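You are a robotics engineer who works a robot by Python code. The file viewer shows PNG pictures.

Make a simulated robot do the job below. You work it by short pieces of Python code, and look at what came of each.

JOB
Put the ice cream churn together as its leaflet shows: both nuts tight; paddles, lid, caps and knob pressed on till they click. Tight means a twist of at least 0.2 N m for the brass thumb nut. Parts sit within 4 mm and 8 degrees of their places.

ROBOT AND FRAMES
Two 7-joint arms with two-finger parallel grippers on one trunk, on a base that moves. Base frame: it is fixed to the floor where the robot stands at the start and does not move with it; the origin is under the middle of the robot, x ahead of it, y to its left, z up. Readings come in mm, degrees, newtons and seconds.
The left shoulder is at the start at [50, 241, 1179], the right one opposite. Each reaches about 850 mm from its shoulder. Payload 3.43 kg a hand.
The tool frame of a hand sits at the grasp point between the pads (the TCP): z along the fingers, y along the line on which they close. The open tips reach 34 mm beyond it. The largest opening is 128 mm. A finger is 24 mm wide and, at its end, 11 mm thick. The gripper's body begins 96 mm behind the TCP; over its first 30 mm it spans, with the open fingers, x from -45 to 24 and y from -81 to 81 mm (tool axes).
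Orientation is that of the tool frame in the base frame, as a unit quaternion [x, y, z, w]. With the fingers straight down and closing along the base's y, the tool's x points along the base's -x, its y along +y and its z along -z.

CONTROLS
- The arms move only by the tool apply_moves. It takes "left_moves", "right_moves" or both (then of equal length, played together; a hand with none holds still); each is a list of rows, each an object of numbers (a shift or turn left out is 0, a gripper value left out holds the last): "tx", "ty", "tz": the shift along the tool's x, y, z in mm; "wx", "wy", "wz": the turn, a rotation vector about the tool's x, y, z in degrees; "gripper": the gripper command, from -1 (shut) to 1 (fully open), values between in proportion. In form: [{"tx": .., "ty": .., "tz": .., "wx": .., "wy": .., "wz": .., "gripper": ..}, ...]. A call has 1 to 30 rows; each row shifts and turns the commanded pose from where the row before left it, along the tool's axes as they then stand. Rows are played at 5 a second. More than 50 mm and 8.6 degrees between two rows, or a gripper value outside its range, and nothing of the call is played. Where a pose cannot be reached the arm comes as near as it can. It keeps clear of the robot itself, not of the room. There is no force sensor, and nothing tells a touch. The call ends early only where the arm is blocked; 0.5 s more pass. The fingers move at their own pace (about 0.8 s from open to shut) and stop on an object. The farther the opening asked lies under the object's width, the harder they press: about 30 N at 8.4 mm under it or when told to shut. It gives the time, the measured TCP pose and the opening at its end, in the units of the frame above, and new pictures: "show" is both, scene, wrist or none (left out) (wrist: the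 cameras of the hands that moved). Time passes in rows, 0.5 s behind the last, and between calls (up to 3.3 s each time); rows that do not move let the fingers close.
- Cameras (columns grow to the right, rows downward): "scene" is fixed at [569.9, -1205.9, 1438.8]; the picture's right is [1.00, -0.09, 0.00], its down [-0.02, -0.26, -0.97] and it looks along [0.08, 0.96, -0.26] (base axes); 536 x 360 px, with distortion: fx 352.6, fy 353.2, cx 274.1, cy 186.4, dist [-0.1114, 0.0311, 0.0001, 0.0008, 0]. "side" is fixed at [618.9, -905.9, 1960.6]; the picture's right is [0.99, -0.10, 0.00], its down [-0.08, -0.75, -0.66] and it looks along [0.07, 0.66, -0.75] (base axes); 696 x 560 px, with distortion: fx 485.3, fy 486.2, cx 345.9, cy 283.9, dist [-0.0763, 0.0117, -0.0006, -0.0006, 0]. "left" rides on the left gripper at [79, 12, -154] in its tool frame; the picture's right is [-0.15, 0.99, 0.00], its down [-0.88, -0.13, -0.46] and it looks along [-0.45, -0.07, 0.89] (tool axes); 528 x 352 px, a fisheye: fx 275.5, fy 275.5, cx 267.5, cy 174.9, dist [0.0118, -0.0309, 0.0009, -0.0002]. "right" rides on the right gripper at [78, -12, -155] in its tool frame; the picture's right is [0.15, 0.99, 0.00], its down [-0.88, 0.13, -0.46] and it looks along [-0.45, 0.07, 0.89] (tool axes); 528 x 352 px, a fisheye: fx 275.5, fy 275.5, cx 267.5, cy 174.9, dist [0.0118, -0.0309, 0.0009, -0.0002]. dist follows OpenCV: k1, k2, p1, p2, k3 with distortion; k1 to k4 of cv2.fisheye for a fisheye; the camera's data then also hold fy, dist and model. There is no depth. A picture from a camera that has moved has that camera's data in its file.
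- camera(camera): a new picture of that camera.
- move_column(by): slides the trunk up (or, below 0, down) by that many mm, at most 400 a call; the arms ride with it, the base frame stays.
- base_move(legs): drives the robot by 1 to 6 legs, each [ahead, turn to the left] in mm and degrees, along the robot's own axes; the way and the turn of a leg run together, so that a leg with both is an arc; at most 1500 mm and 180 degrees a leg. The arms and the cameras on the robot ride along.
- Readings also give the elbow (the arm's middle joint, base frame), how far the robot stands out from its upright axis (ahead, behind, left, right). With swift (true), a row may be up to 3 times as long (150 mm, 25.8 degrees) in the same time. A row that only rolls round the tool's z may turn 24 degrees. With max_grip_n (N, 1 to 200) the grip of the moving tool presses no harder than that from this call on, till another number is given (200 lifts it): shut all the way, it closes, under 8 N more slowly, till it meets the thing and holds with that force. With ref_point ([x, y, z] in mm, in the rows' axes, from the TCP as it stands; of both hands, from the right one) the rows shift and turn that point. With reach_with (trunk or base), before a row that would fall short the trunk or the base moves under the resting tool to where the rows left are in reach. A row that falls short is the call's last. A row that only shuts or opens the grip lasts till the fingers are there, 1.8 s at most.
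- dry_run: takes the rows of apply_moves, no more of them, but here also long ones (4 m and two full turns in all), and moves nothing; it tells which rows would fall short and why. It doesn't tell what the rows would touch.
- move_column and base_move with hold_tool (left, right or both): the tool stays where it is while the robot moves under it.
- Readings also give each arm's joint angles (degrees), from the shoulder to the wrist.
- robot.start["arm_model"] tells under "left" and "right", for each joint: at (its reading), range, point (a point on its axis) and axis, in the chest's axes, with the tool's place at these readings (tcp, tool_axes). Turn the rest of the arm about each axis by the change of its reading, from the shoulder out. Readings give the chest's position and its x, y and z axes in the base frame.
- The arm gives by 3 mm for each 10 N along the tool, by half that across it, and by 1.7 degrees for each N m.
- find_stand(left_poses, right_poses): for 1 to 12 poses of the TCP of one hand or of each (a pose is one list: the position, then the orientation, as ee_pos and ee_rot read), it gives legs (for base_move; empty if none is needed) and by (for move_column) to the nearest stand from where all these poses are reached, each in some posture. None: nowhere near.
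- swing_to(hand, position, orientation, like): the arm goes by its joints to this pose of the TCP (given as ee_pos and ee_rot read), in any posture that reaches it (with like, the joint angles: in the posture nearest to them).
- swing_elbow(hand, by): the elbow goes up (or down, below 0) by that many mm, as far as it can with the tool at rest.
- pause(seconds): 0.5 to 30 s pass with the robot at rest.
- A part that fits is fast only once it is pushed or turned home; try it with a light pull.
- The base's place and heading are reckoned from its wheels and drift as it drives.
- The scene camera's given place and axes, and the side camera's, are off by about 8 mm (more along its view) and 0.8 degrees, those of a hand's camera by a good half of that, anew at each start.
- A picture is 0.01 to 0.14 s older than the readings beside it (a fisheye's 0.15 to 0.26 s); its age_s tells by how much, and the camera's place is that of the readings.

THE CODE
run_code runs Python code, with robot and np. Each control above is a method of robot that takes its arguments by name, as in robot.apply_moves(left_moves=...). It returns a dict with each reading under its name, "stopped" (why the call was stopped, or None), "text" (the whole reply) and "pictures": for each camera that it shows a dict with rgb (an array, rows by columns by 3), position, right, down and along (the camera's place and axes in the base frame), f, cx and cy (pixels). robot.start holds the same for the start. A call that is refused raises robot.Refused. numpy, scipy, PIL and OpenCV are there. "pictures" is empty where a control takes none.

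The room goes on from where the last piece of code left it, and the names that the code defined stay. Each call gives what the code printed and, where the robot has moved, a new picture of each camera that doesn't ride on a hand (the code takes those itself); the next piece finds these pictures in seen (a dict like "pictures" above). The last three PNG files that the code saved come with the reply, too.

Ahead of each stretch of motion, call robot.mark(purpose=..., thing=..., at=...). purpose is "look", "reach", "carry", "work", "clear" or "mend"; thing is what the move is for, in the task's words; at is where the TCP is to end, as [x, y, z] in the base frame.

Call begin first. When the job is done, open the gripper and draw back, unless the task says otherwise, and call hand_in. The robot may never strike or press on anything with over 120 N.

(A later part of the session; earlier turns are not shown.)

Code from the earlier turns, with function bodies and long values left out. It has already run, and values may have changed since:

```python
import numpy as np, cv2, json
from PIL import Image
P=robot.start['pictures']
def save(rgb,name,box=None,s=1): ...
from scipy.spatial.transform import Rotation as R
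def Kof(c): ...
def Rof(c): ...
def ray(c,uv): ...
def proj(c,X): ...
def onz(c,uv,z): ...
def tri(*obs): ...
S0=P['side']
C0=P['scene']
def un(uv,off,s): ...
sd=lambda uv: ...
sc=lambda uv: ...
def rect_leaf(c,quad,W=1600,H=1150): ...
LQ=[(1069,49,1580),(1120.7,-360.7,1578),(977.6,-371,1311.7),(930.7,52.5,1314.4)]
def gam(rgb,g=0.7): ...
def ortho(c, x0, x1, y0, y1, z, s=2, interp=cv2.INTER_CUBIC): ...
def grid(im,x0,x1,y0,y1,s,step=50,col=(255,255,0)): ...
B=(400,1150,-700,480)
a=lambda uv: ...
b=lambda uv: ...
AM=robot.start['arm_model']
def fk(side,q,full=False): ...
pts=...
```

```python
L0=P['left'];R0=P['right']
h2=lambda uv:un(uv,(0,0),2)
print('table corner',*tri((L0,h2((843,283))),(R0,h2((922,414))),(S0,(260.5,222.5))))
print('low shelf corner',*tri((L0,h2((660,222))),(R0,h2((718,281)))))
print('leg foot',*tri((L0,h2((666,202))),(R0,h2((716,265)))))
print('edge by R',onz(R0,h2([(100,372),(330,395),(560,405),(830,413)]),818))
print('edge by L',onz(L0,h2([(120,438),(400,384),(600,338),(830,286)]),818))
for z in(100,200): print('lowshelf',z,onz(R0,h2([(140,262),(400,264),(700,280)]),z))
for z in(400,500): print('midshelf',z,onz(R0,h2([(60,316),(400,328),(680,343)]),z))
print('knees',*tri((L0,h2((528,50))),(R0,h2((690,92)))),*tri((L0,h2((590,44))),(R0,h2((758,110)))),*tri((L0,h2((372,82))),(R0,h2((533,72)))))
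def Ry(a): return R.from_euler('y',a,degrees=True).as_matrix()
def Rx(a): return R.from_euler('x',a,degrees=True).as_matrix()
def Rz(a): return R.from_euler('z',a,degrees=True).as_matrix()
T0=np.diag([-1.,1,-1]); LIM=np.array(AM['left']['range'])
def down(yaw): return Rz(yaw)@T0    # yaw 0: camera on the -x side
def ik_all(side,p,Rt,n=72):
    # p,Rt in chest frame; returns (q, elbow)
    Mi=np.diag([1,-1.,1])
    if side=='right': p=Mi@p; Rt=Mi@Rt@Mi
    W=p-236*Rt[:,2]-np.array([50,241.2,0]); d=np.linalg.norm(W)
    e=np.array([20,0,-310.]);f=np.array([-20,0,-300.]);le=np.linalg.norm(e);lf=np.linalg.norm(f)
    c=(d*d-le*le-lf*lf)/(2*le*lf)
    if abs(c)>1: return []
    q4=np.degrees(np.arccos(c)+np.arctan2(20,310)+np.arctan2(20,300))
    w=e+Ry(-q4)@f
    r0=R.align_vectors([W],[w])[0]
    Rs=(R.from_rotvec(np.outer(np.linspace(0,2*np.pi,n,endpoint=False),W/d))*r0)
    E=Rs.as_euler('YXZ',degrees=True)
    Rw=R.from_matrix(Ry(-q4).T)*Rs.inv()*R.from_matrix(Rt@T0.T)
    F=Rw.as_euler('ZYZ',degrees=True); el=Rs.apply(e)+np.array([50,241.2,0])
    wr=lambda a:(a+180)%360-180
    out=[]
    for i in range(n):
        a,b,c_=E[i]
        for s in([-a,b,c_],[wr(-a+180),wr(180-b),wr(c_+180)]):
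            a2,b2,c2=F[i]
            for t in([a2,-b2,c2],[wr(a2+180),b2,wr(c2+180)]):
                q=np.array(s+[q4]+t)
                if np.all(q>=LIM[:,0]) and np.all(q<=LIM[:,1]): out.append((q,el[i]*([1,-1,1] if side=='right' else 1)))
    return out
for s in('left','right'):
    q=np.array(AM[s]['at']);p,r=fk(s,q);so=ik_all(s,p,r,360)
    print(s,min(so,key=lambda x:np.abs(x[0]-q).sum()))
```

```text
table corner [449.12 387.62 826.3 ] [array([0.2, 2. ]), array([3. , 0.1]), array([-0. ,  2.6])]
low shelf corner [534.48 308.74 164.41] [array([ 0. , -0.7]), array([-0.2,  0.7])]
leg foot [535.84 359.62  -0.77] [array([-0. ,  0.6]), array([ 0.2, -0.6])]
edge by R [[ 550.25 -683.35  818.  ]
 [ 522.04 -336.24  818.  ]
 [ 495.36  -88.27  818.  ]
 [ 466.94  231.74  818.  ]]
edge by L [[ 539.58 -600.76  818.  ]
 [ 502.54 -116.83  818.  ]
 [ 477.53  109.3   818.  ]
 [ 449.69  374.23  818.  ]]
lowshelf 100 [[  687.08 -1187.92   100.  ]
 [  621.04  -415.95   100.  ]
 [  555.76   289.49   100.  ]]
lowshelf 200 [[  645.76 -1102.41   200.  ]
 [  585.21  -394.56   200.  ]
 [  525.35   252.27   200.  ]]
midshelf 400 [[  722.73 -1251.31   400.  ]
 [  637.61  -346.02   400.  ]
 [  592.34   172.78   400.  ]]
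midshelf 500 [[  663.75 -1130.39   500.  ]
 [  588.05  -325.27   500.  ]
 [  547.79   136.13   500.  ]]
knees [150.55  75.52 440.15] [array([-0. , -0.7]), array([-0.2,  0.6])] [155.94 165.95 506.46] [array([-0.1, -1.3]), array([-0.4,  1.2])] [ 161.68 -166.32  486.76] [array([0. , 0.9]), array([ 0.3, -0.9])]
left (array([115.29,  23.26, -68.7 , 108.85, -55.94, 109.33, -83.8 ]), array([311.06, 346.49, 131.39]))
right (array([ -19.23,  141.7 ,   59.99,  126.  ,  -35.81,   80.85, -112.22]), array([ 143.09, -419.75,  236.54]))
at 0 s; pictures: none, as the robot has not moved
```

```python
def drawpoly(im,c,X,off,s,col=(255,255,0),closed=True,th=1):
    p=(np.atleast_2d(proj(c,X))-np.array(off)+.5)*s-.5
    cv2.polylines(im,[np.round(p*16).astype(np.int32)],closed,col,th,cv2.LINE_AA,4)
def crop(c,box,s,g=0.7):
    return np.array(Image.fromarray(gam(c['rgb'],g)).crop(box).resize((int((box[2]-box[0])*s),int((box[3]-box[1])*s)),Image.BICUBIC))
def boxz(x0,x1,y,z): return [(x0,-y,z),(x1,-y,z),(x1,y,z),(x0,y,z)]
A=crop(S0,(0,150,300,530),3);Bm=crop(C0,(0,30,220,360),3.4)
for X,col in[(boxz(-190,40,190,790),(255,255,0)),(boxz(-100,120,150,900),(255,0,0)),(boxz(-100,120,150,1260),(0,255,0)),(boxz(50,160,175,450),(0,255,255))]:
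    drawpoly(A,S0,X,(0,150),3,col);drawpoly(Bm,C0,X,(0,30),3.4,col)
save(np.hstack([A[:1120],Bm[:1120]]),'a.png')
def uv2w(u,v):
    a=np.radians(4.8);return np.array([447.8+u*np.cos(a)-v*np.sin(a),411+u*np.sin(a)+v*np.cos(a)])
tg={'can':(915,-122,955),'canup':(915,-122,1130),'iceA':(553,301,985),'iceAup':(553,301,1150),'iceD':(639,217,985),'iceDup':(639,217,1160),
'holdfar':(755,-512,990),'holdfarup':(755,-512,1150),'holdnear':(615,-412,990),'dasher':(614,-138,1025),'dasherup':(614,-138,1215),'tubup':(685,-462,1215),
'pad':(746,-120,940),'lid':(844,118,862),'bridge':(770,-15,857),'nut1':(687,37,857),'nut2':(935,274,857),'studfar':(707,-604,1035),'gear':(615,128,857),
'pinion':(768,297,885),'green':(920,222,857),'red1':(593,260,857),'red2':(597,-55,857),'knob':(882,323,880)}
def evalstand(u,v,h,zc=1179,side='left'):
    c=uv2w(u,v);H=Rz(h+4.8);print('stand',c,h+4.8)
    for n,p in tg.items():
        pc=H.T@(np.array(p)-[c[0],c[1],zc])
        so=ik_all(side,pc,down(0),36)
        W=pc+[0,0,236]-np.array([50,241 if side=='left' else -241,0])
        best=max([np.min(np.minimum(q[:6]-LIM[:6,0],LIM[:6,1]-q[:6])) for q,e in so]) if so else -1
        print('  %-9s'%n,pc.round(),'d=%d'%np.linalg.norm(W),len(so),'margin %d'%best)
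evalstand(-215,-645,-38)
```

```text
stand [ 287.53 -249.73] -33.2
  can       [ 455.  450. -224.] d=456 44 margin 24
  canup     [455. 450. -49.] d=492 37 margin 19
  iceA      [ -79.  606. -194.] d=389 32 margin 35
  iceAup    [-79. 606. -29.] d=439 26 margin 22
  iceD      [  39.  583. -194.] d=344 20 margin 25
  iceDup    [ 39. 583. -19.] d=405 18 margin 27
  holdfar   [ 535.   37. -189.] d=528 20 margin 30
  holdfarup [535.  37. -29.] d=565 18 margin 21
  holdnear  [ 363.   44. -189.] d=372 21 margin 31
  dasher    [ 212.  272. -154.] d=184 0 margin -1
  dasherup  [212. 272.  36.] d=318 12 margin 15
  tubup     [449.  40.  36.] d=522 15 margin 22
  pad       [ 313.  360. -239.] d=288 22 margin 12
  lid       [ 264.  612. -317.] d=436 70 margin 41
  bridge    [ 275.  461. -322.] d=326 56 margin 20
  nut1      [ 177.  459. -322.] d=266 56 margin 8
  nut2      [ 255.  793. -322.] d=594 63 margin 32
  studfar   [ 545.  -67. -144.] d=590 26 margin 10
  gear      [  67.  495. -322.] d=269 45 margin 8
  pinion    [ 103.  721. -294.] d=485 69 margin 44
  green     [ 271.  741. -322.] d=553 73 margin 49
  red1      [ -23.  594. -322.] d=370 47 margin 31
  red2      [ 152.  332. -322.] d=161 0 margin -1
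  knob      [ 184.  805. -299.] d=582 85 margin 40
at 0 s; pictures: a.png
```

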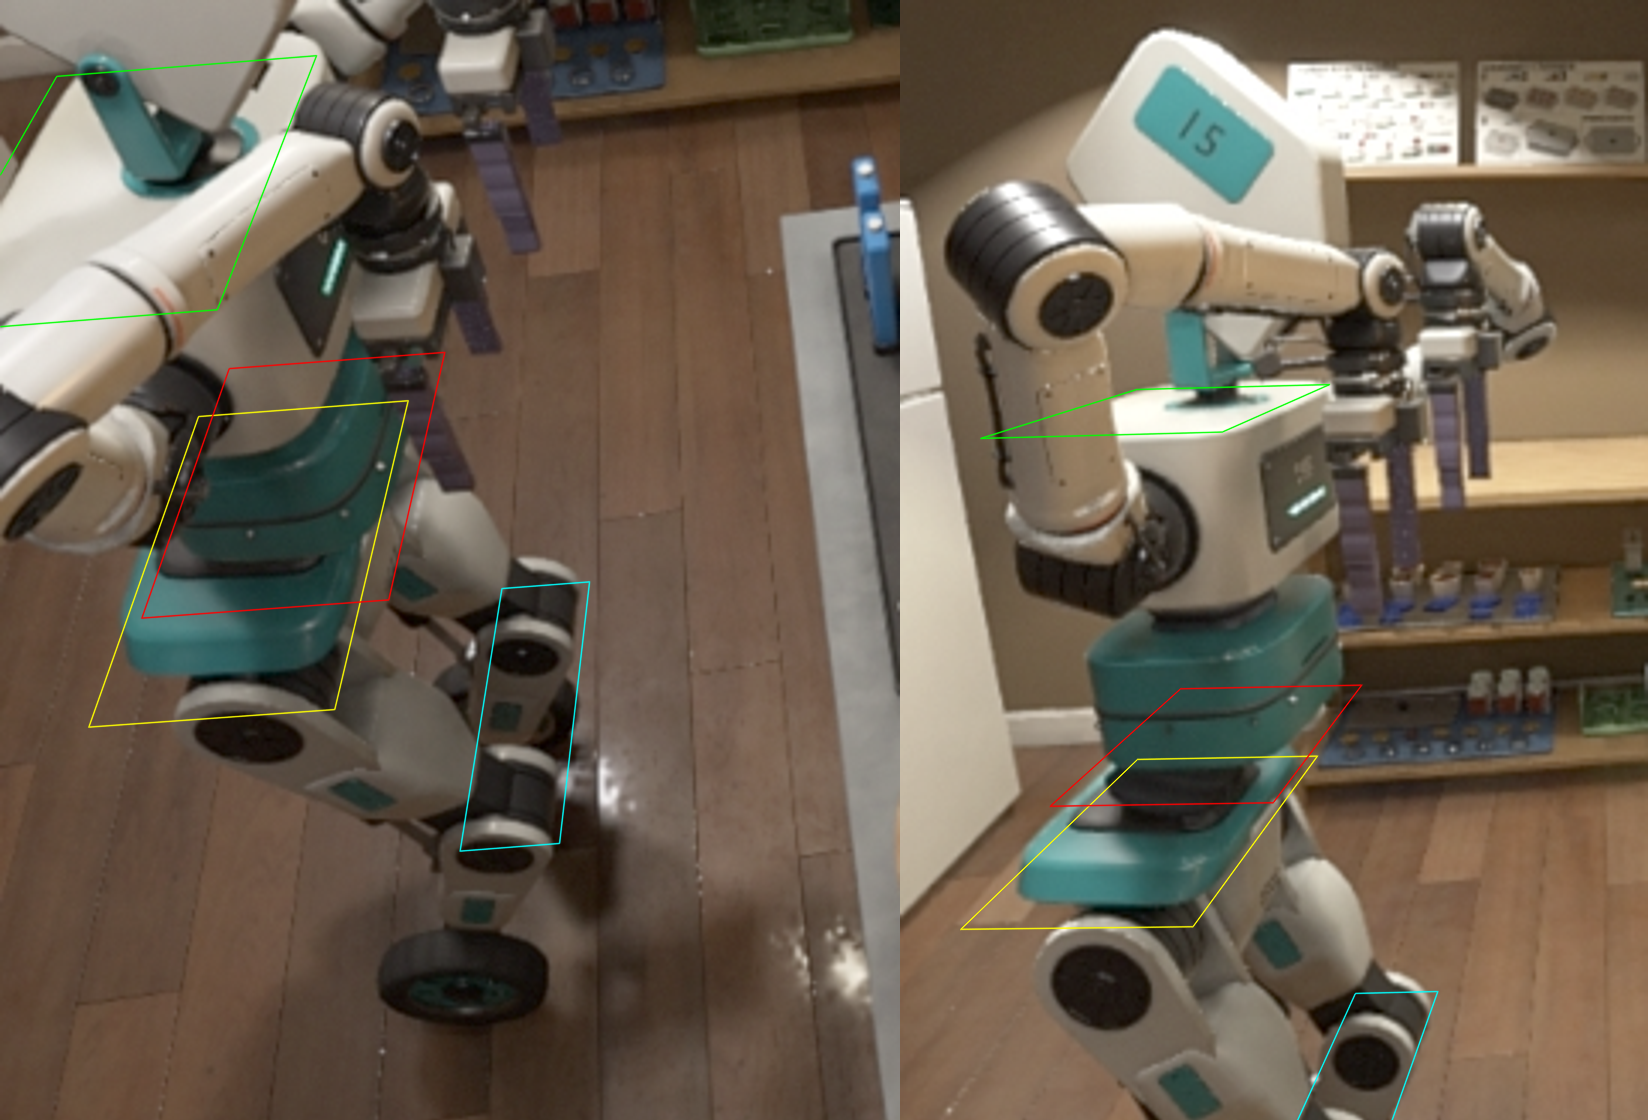

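```python
print(*tri((S0,(384,77.5)),(C0,(305.5,121))))
print(onz(S0,[(384,77.5),(440,190),(500,283),(560,430),(610,550)],1312))
print(onz(C0,[(305.5,121),(400,150.5),(535,196)],1312))
A=crop(S0,(360,40,696,560),2);Bm=crop(C0,(290,90,536,230),4)
save(A,'a.png');save(Bm,'b.png')
```

```text
[ 864.24  449.89 1308.53] [array([-1., -0.]), array([ 0.6, -0. ])]
[[ 865.91  442.27 1312.  ]
 [ 905.09  -90.99 1312.  ]
 [ 951.78 -364.24 1312.  ]
 [ 953.54 -646.35 1312.  ]
 [ 958.13 -808.03 1312.  ]]
[[ 853.39  405.64 1312.  ]
 [ 925.99 -441.76 1312.  ]
 [ 951.8  -812.82 1312.  ]]
at 0 s; pictures: a.png, b.png
```

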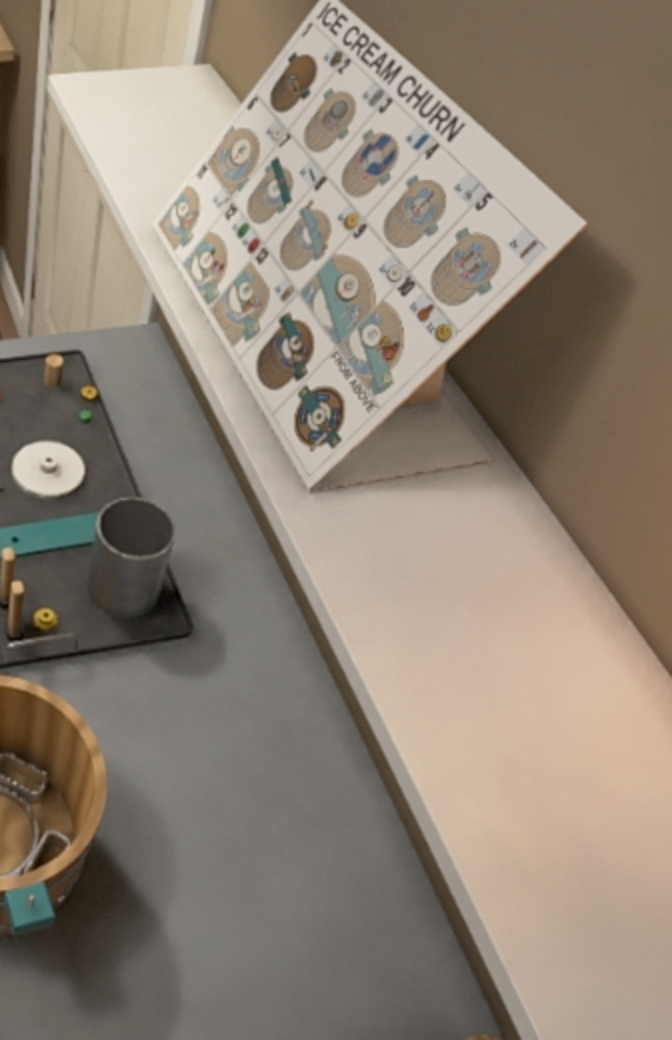

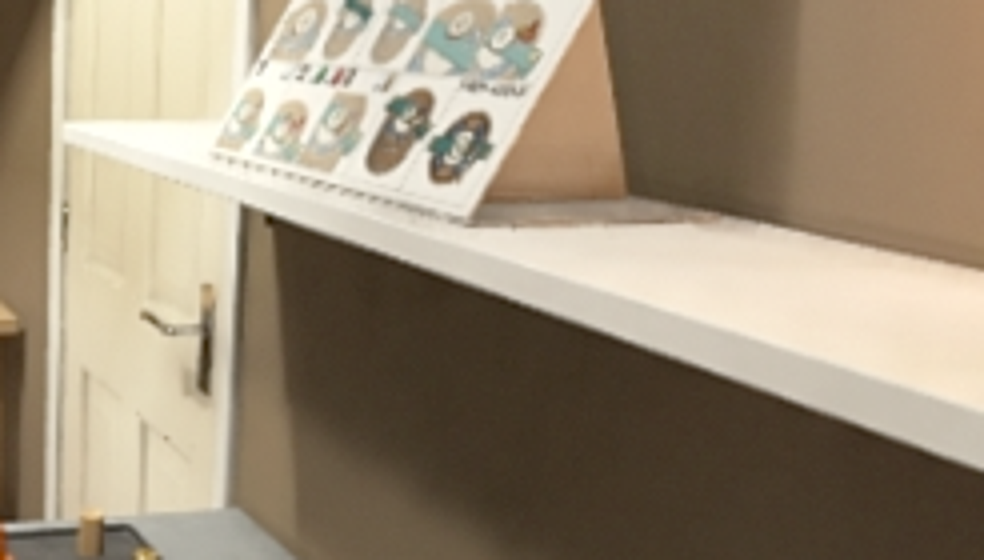

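```python
import time
c=uv2w(-202,-641);hd=-35.2
ang=np.degrees(np.arctan2(c[1]+1,c[0]-0.1));D=np.hypot(c[0],c[1]+1)
turn2=2*(hd-ang);turn1=hd-turn2+0.1
Ls=D*np.radians(turn2/2)/np.sin(np.radians(turn2/2))
print(c,ang,turn1,Ls,turn2)
robot.mark(purpose='reach',thing='stand at the bench between the tray and the tub',at=[float(c[0]+281),float(c[1]-118),1184])
r=robot.base_move(legs=[[0,float(turn1)],[float(Ls),float(turn2)]])
print(r['text'])
last=r
cl=robot.camera(camera='left');print(cl.keys());cl=cl['pictures']['left']
cr=robot.camera(camera='right')['pictures']['right']
save(gam(cl['rgb']),'a.png',None,2);save(gam(cr['rgb']),'b.png',None,2)
```

```text
[ 300.15 -244.65] -39.0786174038727 -42.85723480774539 386.8898750002716 7.757234807745391
t: 4.7
left_ee_pos: [579.7, -358.5, 1183.8]
left_ee_rot: [0.302, 0.953, 0.0, 0.0]
left_gripper_width: 128.0
left_joint angles: [114.9, 23.1, -68.2, 108.9, -56.1, 109.7, -83.5]
left_elbow: [753.7, -138.2, 1308.3]
right_ee_pos: [432.2, -515.8, 1147.4]
right_ee_rot: [0.303, 0.953, 0.0, 0.0]
right_gripper_width: 128.0
right_joint angles: [-18.8, 141.9, 59.6, 126.0, -35.6, 80.6, -112.5]
right_elbow: [174.6, -663.1, 1416.6]
trunk travel left (down, up): [-350.0, 51.0]
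robot x, y, heading: [297.7, -242.0, -35.3]
stands out: [376.0, 280.0, 410.0, 489.0]
chest position: [298.4, -241.8, 1178.6]
chest axes: [[0.8163, -0.5776, -0.0003], [0.5776, 0.8163, 0.0], [0.0002, -0.0001, 1.0]]
dict_keys(['stopped', 'text', 'taken', 'pictures'])
at 5 s; pictures: scene, side, a.png, b.png
```

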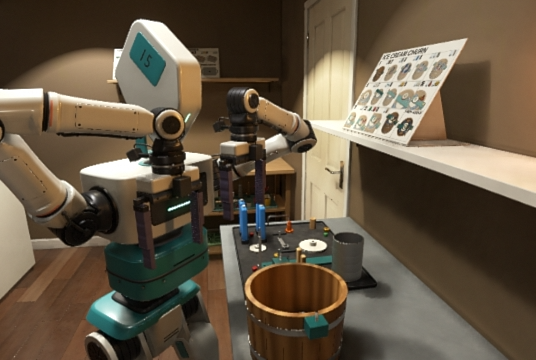

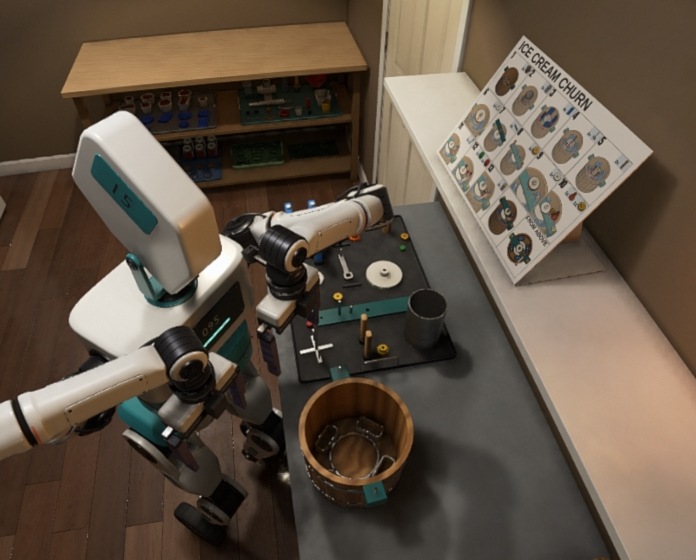

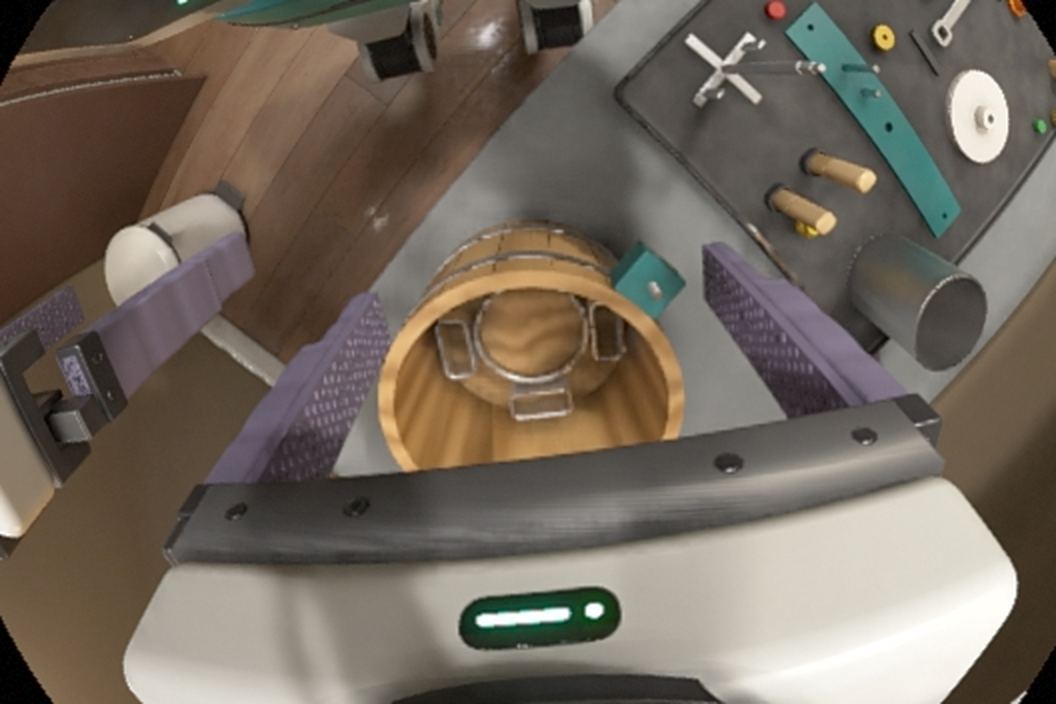

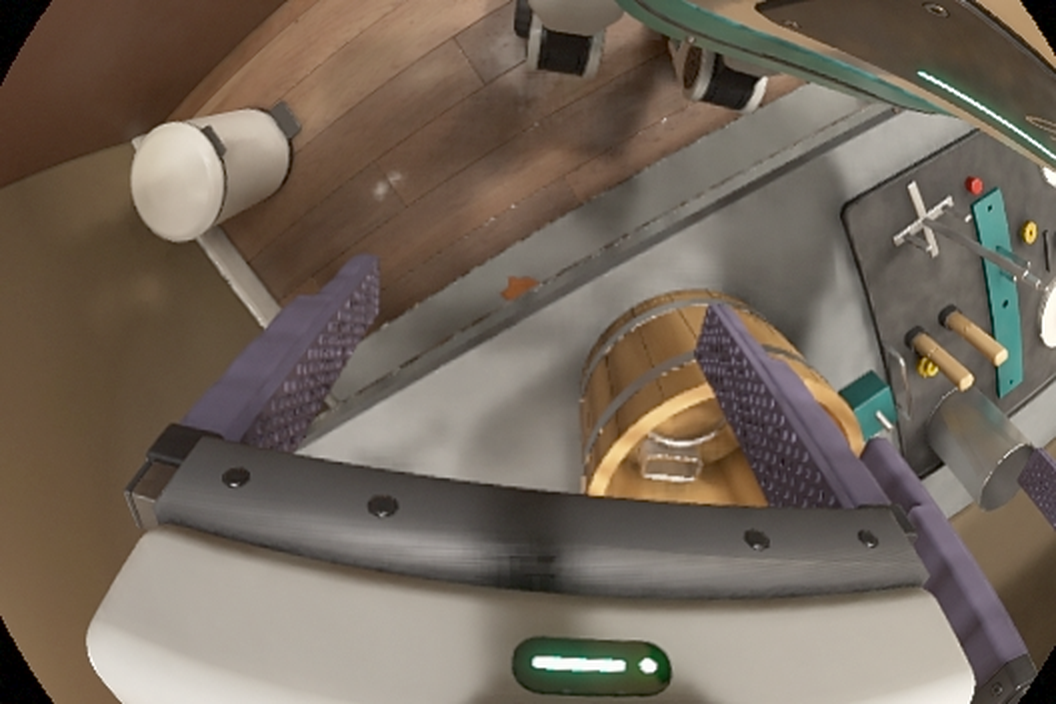

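```python
import pickle,os
PIC={}
def pose(r,side='left'): return np.array(r[side+'_ee_pos'],float),R.from_quat(r[side+'_ee_rot']).as_matrix()
def snap(name,side='left'):
    c=dict(robot.camera(camera=side)['pictures'][side])
    c['tcp'],c['Rt']=pose(last,side);c['w']=last[side+'_gripper_width'];c['q']=np.array(last[side+'_joint angles'])
    c['chest']=np.array(last['chest position']);c['chestR']=np.array(last['chest axes']).T
    c['cmd']=(CMD[0].copy(),CMD[1].copy()) if side=='left' else None
    c['name']=name;PIC[name]=c
    pickle.dump(c,open('pic_%s.pkl'%name,'wb'))
    return c
CMD=list(pose(last));GR=[1.0]
c=snap('s0');cr=snap('r0','right')
for c_,rr in((c,last),(L0,robot.start)):
    p,Rt=pose(rr);print(Rt.T@(c_['position']-p),(Rof(c_)@Rt).ravel().round(4).tolist())
    pf,Rf=fk('left',rr['left_joint angles']);Rc=np.array(rr['chest axes']).T
    print('fk-read',Rc@pf+rr['chest position']-p)
def rotang(A,B): return np.degrees(np.linalg.norm(R.from_matrix(A.T@B).as_rotvec()))
def g_of(w): return float(np.clip(w/64.-1,-1,1))
def make_path(wps,start=None,step=45,astep=8.0,blend=35,ease=True,g0=None):
    """wps: list of (pos,R,grip or None). Returns sampled poses with rounded corners and soft ends."""
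    p0,R0_=start if start else CMD
    g0=GR[0] if g0 is None else g0
    Ps=[np.array(p0,float)];Qs=[R.from_matrix(R0_)];Gs=[g0]
    for w in wps:
        Ps.append(np.array(w[0],float));Qs.append(R.from_matrix(w[1]) if w[1] is not None else Qs[-1]);Gs.append(w[2] if len(w)>2 and w[2] is not None else Gs[-1])
    # dense polyline, parameter = rows at full speed
    dp=[Ps[0]];dq=[Qs[0].as_quat()];dg=[Gs[0]];ds=0.02
    for i in range(1,len(Ps)):
        rv=(Qs[i-1].inv()*Qs[i]).as_rotvec()
        n=max(1,int(np.ceil(max(np.linalg.norm(Ps[i]-Ps[i-1])/step,np.degrees(np.linalg.norm(rv))/astep)/ds)))
        for k in range(1,n+1):
            f=k/n;dp.append(Ps[i-1]+f*(Ps[i]-Ps[i-1]));q=(Qs[i-1]*R.from_rotvec(rv*f)).as_quat()
            dq.append(q if q@dq[-1]>0 else -q);dg.append(Gs[i-1]+f*(Gs[i]-Gs[i-1]))
    X=np.c_[dp,dq,dg];h=int(blend/step/ds)
    if h>0 and len(wps)>1:
        h=min(h,len(X)-1)
        Xp=np.vstack([2*X[0]-X[h:0:-1],X,2*X[-1]-X[-2:-h-2:-1]]);k=np.ones(2*h+1)/(2*h+1)
        X=np.stack([np.convolve(Xp[:,j],k,'valid') for j in range(8)],1)
    Lt=(len(X)-1)*ds
    if ease:
        n=int(np.ceil(Lt+1.5));w=np.ones(n)
        if n>=4: w[0]=.5;w[-1]=.3;w[-2]=.7
        elif n==3: w[:]=[.8,1,.5]
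        elif n==2: w[:]=[1,.6]
        while Lt*w.max()/w.sum()>1.0: w=np.insert(w,len(w)//2,1.)
    else: w=np.ones(max(1,int(np.ceil(Lt-1e-6))))
    s=np.cumsum(w)/w.sum()*(len(X)-1);out=[]
    for si in s:
        i=min(int(si),len(X)-2);x=X[i]+(si-i)*(X[i+1]-X[i])
        out.append((x[:3],R.from_quat(x[3:7]).as_matrix(),float(np.clip(x[7],-1,1))))
    return out
def rows_of(path,start=None):
    p,Rm=start if start else CMD;rows=[]
    for q,Rn,g in path:
        t=Rm.T@(q-p);w=np.degrees(R.from_matrix(Rm.T@Rn).as_rotvec())
        rows.append(dict(tx=float(t[0]),ty=float(t[1]),tz=float(t[2]),wx=float(w[0]),wy=float(w[1]),wz=float(w[2]),gripper=float(g)))
        p,Rm=q,Rn
    return rows
def yaw_of(Rm):
    return np.degrees(np.arctan2(-Rm[1,0],-Rm[0,0]))
def report(r):
    p,Rm=pose(r);e=np.degrees(R.from_matrix(Rm@CMD[1].T).as_rotvec())
    print('t',r['t'],'stopped',r['stopped'],'| tcp',p,'err',p-CMD[0],'rot err',e,'| w',r['left_gripper_width'],'| yaw %.1f'%yaw_of(Rm),'\n   q',r['left_joint angles'],'elbow',r['left_elbow'],'chest',r['chest position'])
def play(path,quiet=False,**kw):
    global last
    for i in range(0,len(path),30):
        part=path[i:i+30]
        r=robot.apply_moves(left_moves=rows_of(part),**kw);last=r
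        CMD[0],CMD[1]=part[-1][0].copy(),part[-1][1].copy();GR[0]=part[-1][2]
        if not quiet or r['stopped']: report(r)
        if r['stopped']:
            print(r['text']);CMD[0],CMD[1]=pose(r);raise RuntimeError('stopped')
    return r
def go(wps,step=45,astep=8.0,blend=35,ease=True,**kw): return play(make_path(wps,None,step,astep,blend,ease),**kw)
def dry(wps,**kw):
    path=make_path(wps,**kw);print(len(path),'rows')
    if len(path)>30:
        idx=np.unique(np.round(np.linspace(0,len(path)-1,30)).astype(int));path=[path[i] for i in idx]
    r=robot.dry_run(left_moves=rows_of(path));print(r['text']);return r
CAM_T=np.array([79,12,-154.]);CAM_R=Rof(c)@c['Rt']   # rows: right, down, along in tool axes
def fakecam(p,Rm):
    d={k:L0[k] for k in('f','fy','cx','cy','dist','model')};M=CAM_R@Rm.T
    d.update(position=p+Rm@CAM_T,right=M[0],down=M[1],along=M[2]);return d
Rl=Rz(8)@Ry(-68)@T0;pl=np.array([915.,-175,1475])
print(Rl[:,2],fakecam(pl,Rl)['position'],proj(fakecam(pl,Rl),LQ), 'tips',pl+34*Rl[:,2],'wrist',pl-236*Rl[:,2])
rr=dry([((660,-320,1260),Rz(-20)@Ry(-20)@T0),((790,-230,1420),Rz(0)@Ry(-50)@T0),(pl,Rl)]);print(rr.keys())
```

```text
[  77.56   11.29 -154.2 ] [-0.1463, 0.9892, 0.0022, -0.881, -0.1293, -0.4551, -0.45, -0.0686, 0.8904]
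fk-read [ 0.02 -0.58  0.59]
[  79.77   13.26 -155.4 ] [-0.1458, 0.9893, 0.0015, -0.8805, -0.1291, -0.4561, -0.451, -0.0678, 0.8899]
fk-read [-1.18  0.38  0.82]
[ 0.92  0.13 -0.37] [ 742.63 -187.11 1459.44] [[422.2  217.88]
 [143.09 250.98]
 [ 60.17  46.02]
 [458.04  -5.19]] tips [ 946.22 -170.61 1462.26] wrist [ 698.31 -205.45 1563.41]
13 rows
every row is in reach
dict_keys(['stopped', 'text', 'every row is in reach', 'pictures'])
at 5 s; pictures: scene, side
```

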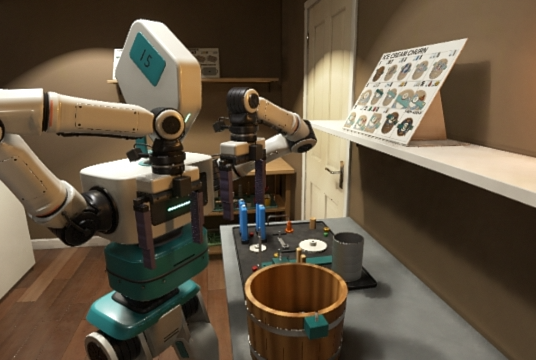

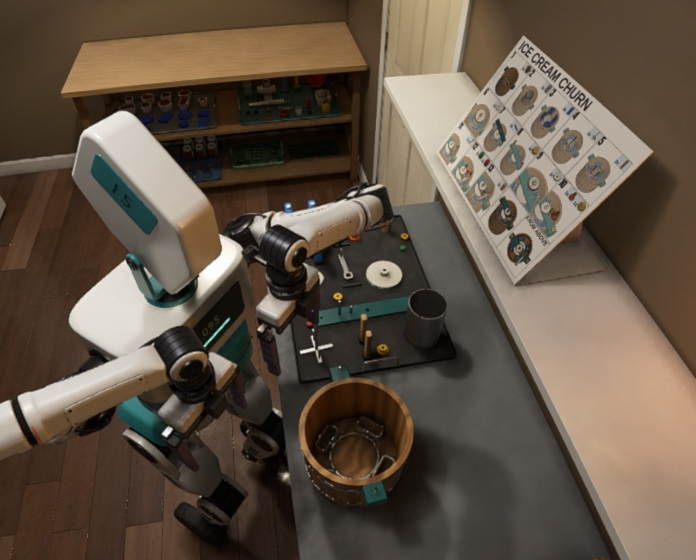

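```python
print(L0['position'],PIC['s0']['position'],R0['position'],PIC['r0']['position'])
Rl=Rz(7)@Ry(-64)@T0;pl=np.array([922.,-170,1490])
print(fakecam(pl,Rl)['position'],proj(fakecam(pl,Rl),LQ), 'tips',pl+34*Rl[:,2])
robot.mark(purpose='look',thing='leaflet',at=pl.tolist())
go([((660,-320,1260),Rz(-20)@Ry(-20)@T0),((790,-230,1430),Rz(0)@Ry(-48)@T0),(pl,Rl)])
c=snap('leaf')
save(np.rot90(gam(c['rgb'],.9),2),'a.png',None,2)
save(rect_leaf(c,LQ),'b.png')
```

```text
[ 217.9   79.  1339.4] [ 522.8 -304.6 1338. ] [ 189.7 -158.5 1303.8] [ 362.6 -480.2 1303.3]
[ 748.78 -179.18 1486.5 ] [[427.31 218.78]
 [138.87 251.41]
 [ 63.66  39.41]
 [451.75 -14.37]] tips [ 952.33 -166.28 1475.1 ]
t 8.1 stopped None | tcp [ 924.5 -171.  1491.3] err [ 2.5 -1.   1.3] rot err [ 0.05 -0.03  0.06] | w 128.0 | yaw 7.0 
   q [160.6, 41.6, -110.7, 80.2, -107.9, 103.0, -123.5] elbow [663.2, 27.2, 1411.3] chest [298.5, -241.8, 1178.9]
at 8 s; pictures: scene, side, a.png, b.png
```

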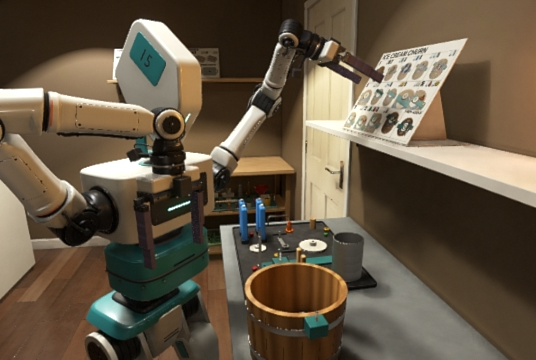

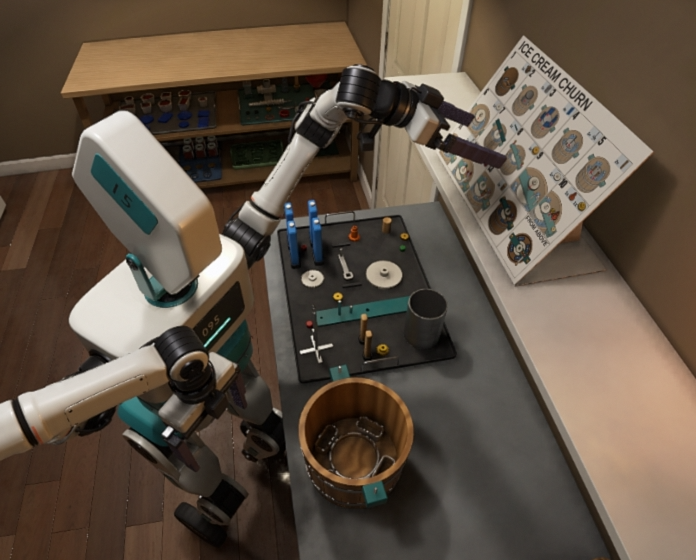

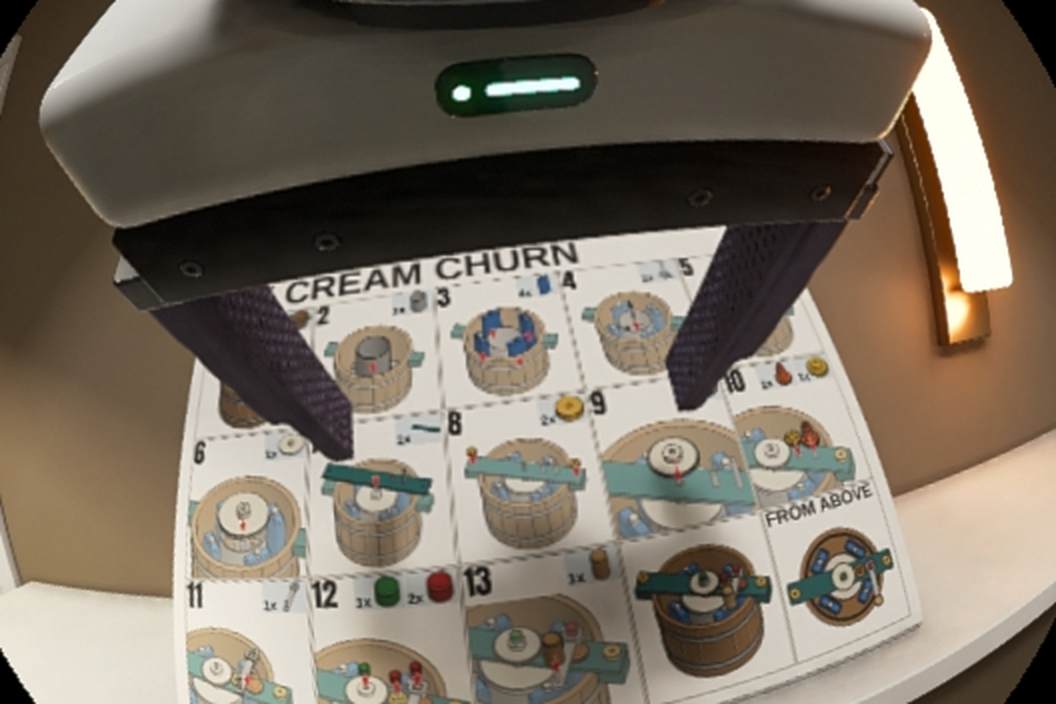

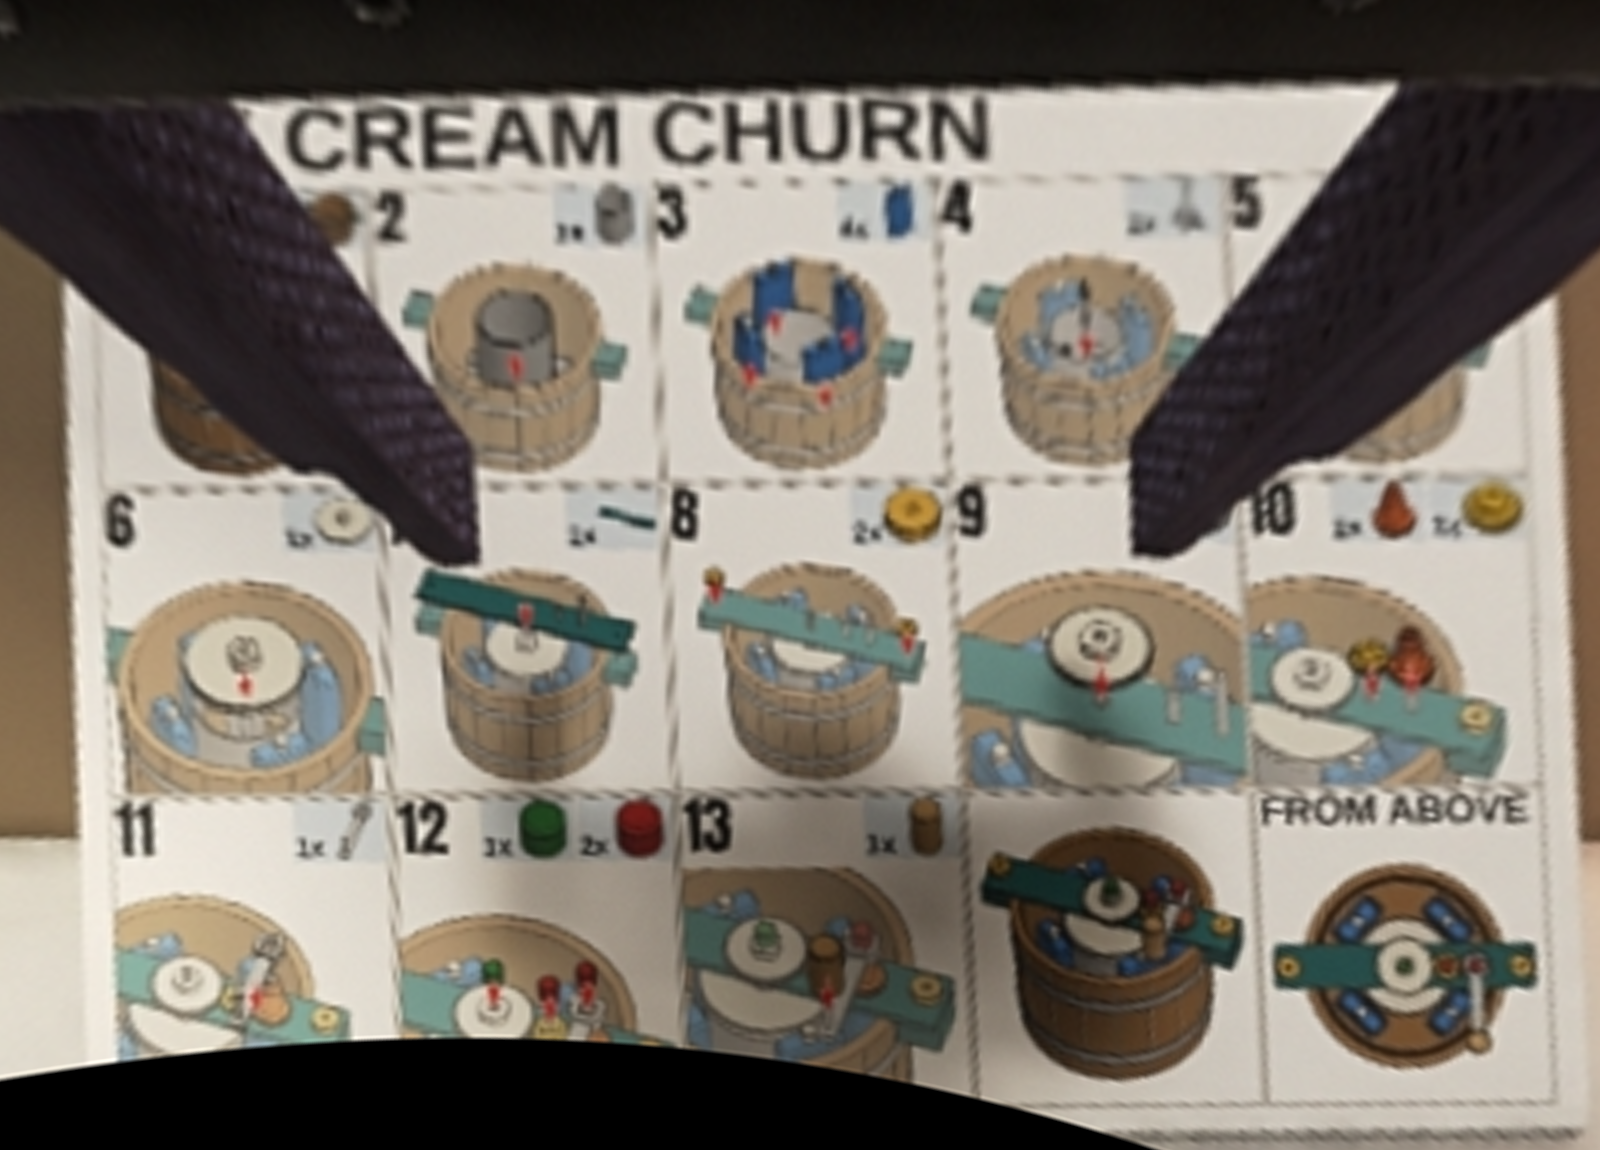

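```python
robot.mark(purpose='reach',thing='can',at=[915,-122,955])
go([((790,-130,1400),Rz(6)@Ry(-40)@T0),((735,-80,1260),Rz(5)@Ry(-12)@T0),((745,-70,1130),down(5))])
c=snap('t1')
def reproj(c,X,off=(0,0),s=1): return (proj(c,X)-np.array(off)+.5)*s-.5
im=crop(c,(0,0,528,290),3,.8)
for n,(a_,b_) in pts.items():
    X,_=tri((S0,sd(a_)),(C0,sc(b_)));p=reproj(c,X,s=3);cv2.drawMarker(im,tuple(int(v) for v in p),(255,0,255),cv2.MARKER_CROSS,8,1)
save(im,'a.png')
```

```text
t 9.3 stopped None | tcp [ 834.1 -145.  1431.2] err [ 89.1 -75.  301.2] rot err [  4.57 -47.88   1.2 ] | w 128.0 | yaw 6.4 
   q [168.9, 46.4, -111.6, 90.6, -88.4, 115.7, -115.8] elbow [643.2, 72.0, 1399.9] chest [298.6, -241.9, 1178.5]
Traceback (most recent call last):
  File "code12", line 7, in <module>
    for n,(a_,b_) in pts.items():
                     ^^^^^^^^^
AttributeError: 'numpy.ndarray' object has no attribute 'items'. Did you mean: 'item'?
at 9 s; pictures: scene, side
```

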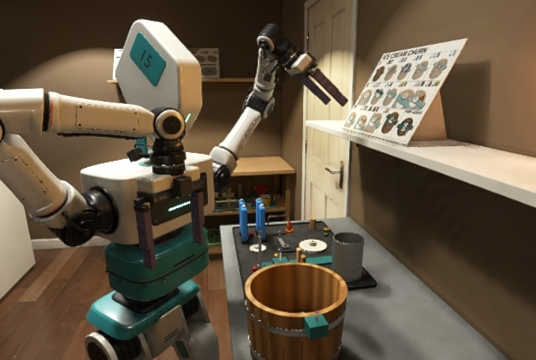

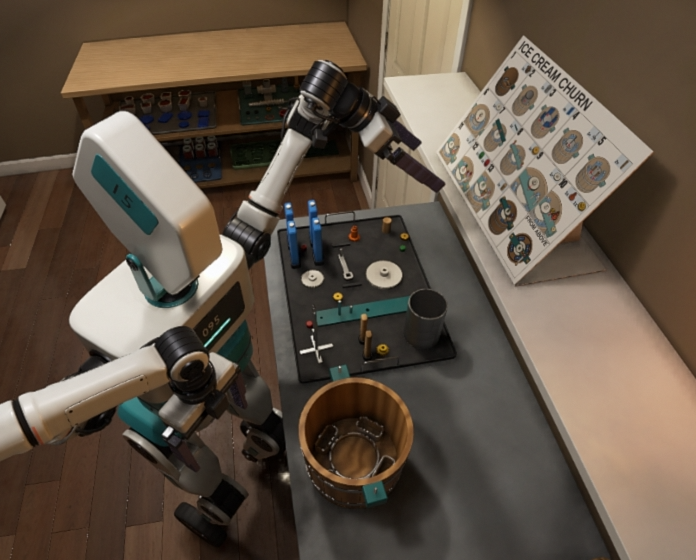

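```python
print(last['text']);print([k for k in last])
CMD[0],CMD[1]=pose(last)
rr=dry([((815,-135,1330),Rz(6)@Ry(-42)@T0),((770,-100,1220),Rz(5)@Ry(-20)@T0),((745,-70,1130),down(5))])
save(np.rot90(gam(PIC['t1']['rgb'],.9),2),'a.png',None,2)
```

```text
t: 9.3
left_ee_pos: [834.1, -145.0, 1431.2]
left_ee_rot: [-0.05, 0.912, 0.021, 0.407]
left_gripper_width: 128.0
left_joint angles: [168.9, 46.4, -111.6, 90.6, -88.4, 115.7, -115.8]
left_elbow: [643.2, 72.0, 1399.9]
left hand out of reach, approached as far as the arm can: row 4 (row 4: joint 1, 6 at its end (1 is at the shoulder); short by 44.0 mm and 6.0 degrees)
right_ee_pos: [432.5, -515.9, 1147.5]
right_ee_rot: [0.303, 0.953, 0.0, 0.0]
right_gripper_width: 128.0
right_joint angles: [-18.9, 141.9, 59.6, 126.0, -35.6, 80.7, -112.5]
right_elbow: [172.7, -665.0, 1416.1]
left joints allow a turn about the tool's z of: [50.0, -280.0]
trunk travel left (down, up): [-350.0, 51.0]
robot x, y, heading: [298.1, -242.3, -35.3]
stands out: [457.0, 280.0, 524.0, 489.0]
chest position: [298.6, -241.9, 1178.5]
chest axes: [[0.8163, -0.5776, 0.0], [0.5776, 0.8163, -0.0001], [0.0, 0.0001, 1.0]]
['stopped', 'text', 't', 'left_ee_pos', 'left_ee_rot', 'left_gripper_width', 'left_joint angles', 'left_elbow', 'left hand out of reach, approached as far as the arm can', 'right_ee_pos', 'right_ee_rot', 'right_gripper_width', 'right_joint angles', 'right_elbow', "left joints allow a turn about the tool's z of", 'trunk travel left (down, up)', 'robot x, y, heading', 'stands out', 'chest position', 'chest axes', 'pictures']
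10 rows
left hand would fall short: row 4, 5, 6, 7, 9 (row 4: joint 1, 6 at its end (1 is at the shoulder); short by 29.0 mm and 4.0 degrees; another posture of the arm reaches the last pose; with reach_with the robot looks for a place from which the rows are in reach)
at 9 s; pictures: scene, side, a.png
```

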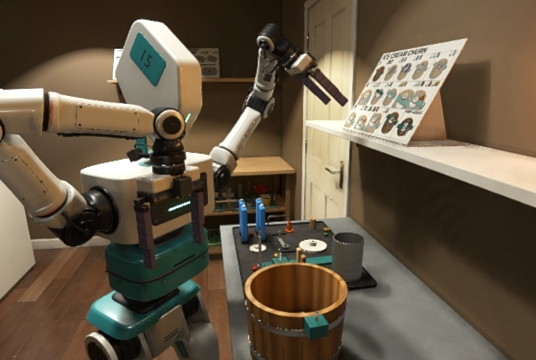

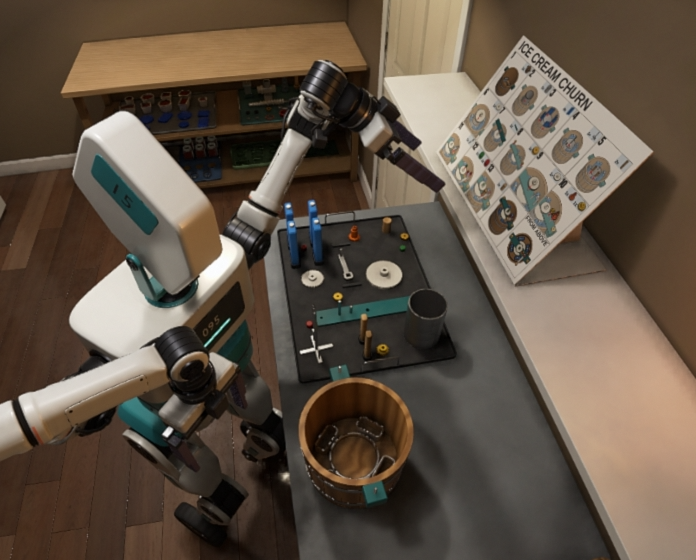

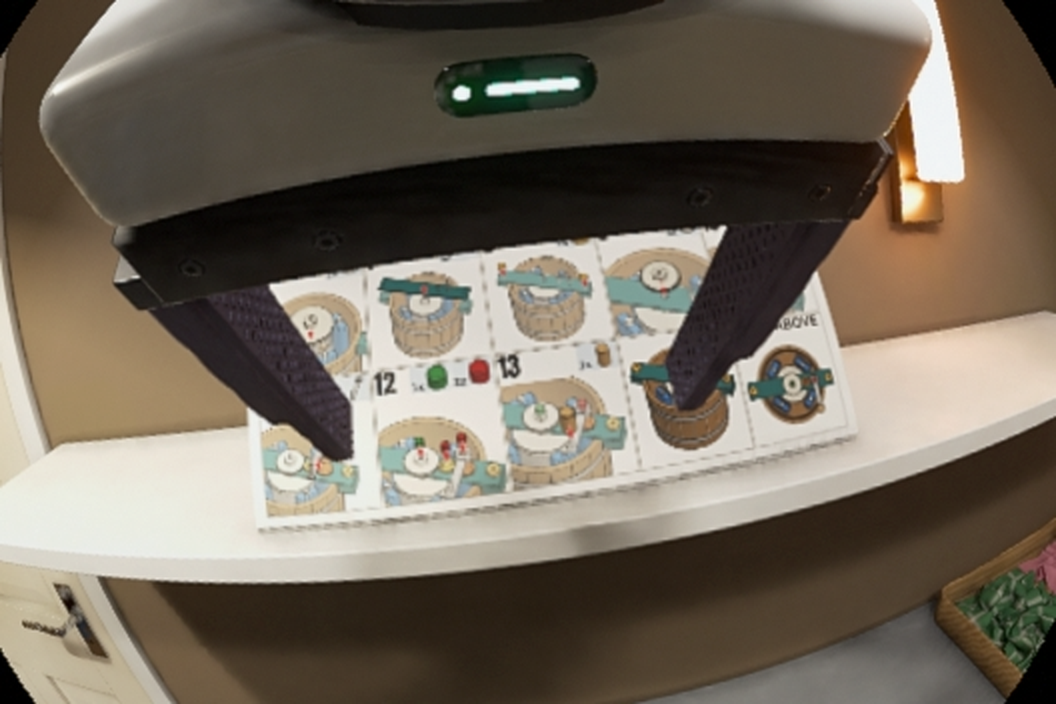

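```python
CH=np.array([298.5,-241.9,1178.8]);CHR=Rz(-35.29)
def sols(p,Rm,n=180,dz=0):
    pc=CHR.T@(np.array(p,float)-CH-[0,0,dz]);Rc=CHR.T@Rm
    so=ik_all('left',pc,Rc,n);W=pc-236*Rc[:,2]-[50,241.2,0];d=np.linalg.norm(W);a=W/d
    up=np.array([0,0,1.])-a*a[2];up/=np.linalg.norm(up);lf=np.cross(up,a)
    out=[(np.degrees(np.arctan2((e-[50,241.2,0])@lf,(e-[50,241.2,0])@up)),q,CHR@e+CH+[0,0,dz]) for q,e in so]
    return sorted(out,key=lambda x:x[0]),d
def intervals(p,Rm,dz=0):
    so,d=sols(p,Rm,dz=dz);s='d=%d '%d
    for br in(0,1):
        a=[x for x in so if (x[1][1]>90)==br and x[1][5]>0]
        if not a: continue
        ps=np.array([x[0] for x in a]);cut=np.where(np.diff(ps)>5)[0]
        for i,j in zip(np.r_[0,cut+1],np.r_[cut,len(ps)-1]): s+=' br%d[%d,%d] q7[%d,%d]'%(br,ps[i],ps[j],a[i][1][6],a[j][1][6])
    return s
def swivel(q):
    p,Rm,P_,ax=fk('left',q,True);S=np.array([50,241.2,0]);a=P_[5]-S;a/=np.linalg.norm(a)
    up=np.array([0,0,1.])-a*a[2];up/=np.linalg.norm(up);lf=np.cross(up,a);e=P_[3]-S
    return np.degrees(np.arctan2(e@lf,e@up))
print('swivel start',swivel(PIC['s0']['q']),'leaf',swivel(PIC['leaf']['q']),'now',swivel(last['left_joint angles']))
for p,Rm,g in make_path([((815,-135,1330),Rz(6)@Ry(-42)@T0),((770,-100,1220),Rz(5)@Ry(-20)@T0),((745,-70,1130),down(5))]): print(p,intervals(p,Rm))
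SH=CH+CHR@[50,241.2,0]
for n,p in tg.items():
    az=np.degrees(np.arctan2(p[1]-SH[1],p[0]-SH[0]));print('%-10s az %4d'%(n,az),intervals(p,down(az)))
```

```text
swivel start 88.75001243818689 leaf 80.888654529452 now 83.20436133098562
[ 830.41 -143.07 1411.63] d=442  br1[52,82] q7[-118,-113]
[ 823.02 -139.2  1372.5 ] d=412  br1[49,83] q7[-116,-108]
[ 814.39 -134.03 1334.01] d=385  br1[47,85] q7[-114,-104]
[ 801.75 -124.69 1297.6 ] d=368  br1[48,88] q7[-115,-101]
[ 787.24 -113.41 1262.15] d=354  br1[49,93] q7[-118,-100]
[ 773.48 -102.21 1227.16] d=342  br1[52,96] q7[-120,-99]
[ 762.79  -91.35 1194.04] d=333  br1[51,99] q7[-124,-99]
[ 753.89  -80.67 1162.02] d=328  br1[50,100] q7[-128,-101]
[ 747.67  -73.2  1139.61] d=326  br0[-29,-27] q7[156,158] br1[48,100] q7[-131,-102]
[ 745.  -70. 1130.] d=325  br0[-102,-102] q7[110,110] br0[-32,-24] q7[153,160] br1[47,101] q7[-132,-102]
can        az   -6 d=439  br0[-121,-17] q7[135,161] br0[70,120] q7[-133,-135] br1[20,82] q7[-158,-131]
canup      az   -6 d=477  br0[-101,-11] q7[132,171] br0[74,102] q7[-138,-132] br1[34,102] q7[-156,-132]
iceA       az   78 d=384  br0[-114,-28] q7[124,148] br1[-78,-16] q7[125,159]
iceAup     az   78 d=434  br0[-98,-24] q7[124,160] br1[-98,-48] q7[124,145]
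iceD       az   61 d=334  br0[-113,-15] q7[117,157] br1[-71,-65] q7[120,122]
iceDup     az   61 d=396  br0[-98,-14] q7[117,167] br1[-90,-84] q7[120,123]
holdfar    az  -57 d=520  br0[25,125] q7[-163,-148]
holdfarup  az  -57 d=557  br0[18,100] q7[-171,-149]
holdnear   az  -68 d=367  br0[8,114] q7[-168,-121]
dasher     az  -25 d=170 
dasherup   az  -25 d=310  br0[91,95] q7[-101,-97] br1[43,95] q7[-140,-97]
tubup      az  -62 d=516  br0[15,89] q7[-170,-138]
pad        az   -9 d=271  br0[-43,-23] q7[118,132] br0[90,116] q7[-110,-113] br1[26,90] q7[-129,-110]
lid        az   27 d=420  br0[-134,-4] q7[142,171] br0[5,21] q7[-171,-149] br0[95,135] q7[-128,-142] br1[-22,-4] q7[147,171] br1[5,135] q7[-171,-142]
bridge     az   11 d=309  br0[-126,-2] q7[127,164] br0[3,31] q7[-161,-112] br0[91,127] q7[-114,-127] br1[5,127] q7[-151,-127]
nut1       az   28 d=251  br0[-125,10] q7[121,-82] br0[102,124] q7[-111,-121] br1[-7,118] q7[77,-118]
nut2       az   37 d=580  br0[-157,-19] q7[171,171] br0[72,158] q7[-157,-171] br1[-23,-19] q7[169,171] br1[18,78] q7[-171,-157]
studfar    az  -66 d=584  br0[22,138] q7[-171,-164]
gear       az   55 d=258  br0[-124,-10] q7[122,90] br0[109,125] q7[-114,-122] br1[-56,51] q7[99,-98]
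pinion     az   52 d=473  br0[-136,-8] q7[148,171] br0[107,137] q7[-138,-149] br1[-56,-8] q7[139,171] br1[7,137] q7[-171,-149]
green      az   33 d=538  br0[-163,-11] q7[170,171] br0[12,32] q7[-171,-159] br0[84,164] q7[-146,-170] br1[-35,-11] q7[157,171] br1[12,130] q7[-171,-155]
red1       az   71 d=363  br0[-129,-23] q7[133,133] br0[110,130] q7[-125,-134] br1[-61,-3] q7[118,170] br1[4,32] q7[-167,-126]
red2       az    9 d=147 
knob       az   44 d=569  br0[-160,-16] q7[171,171] br0[93,161] q7[-154,-171] br1[-42,-16] q7[161,171] br1[17,145] q7[-171,-165]
at 9 s; pictures: none, as the robot has not moved
```

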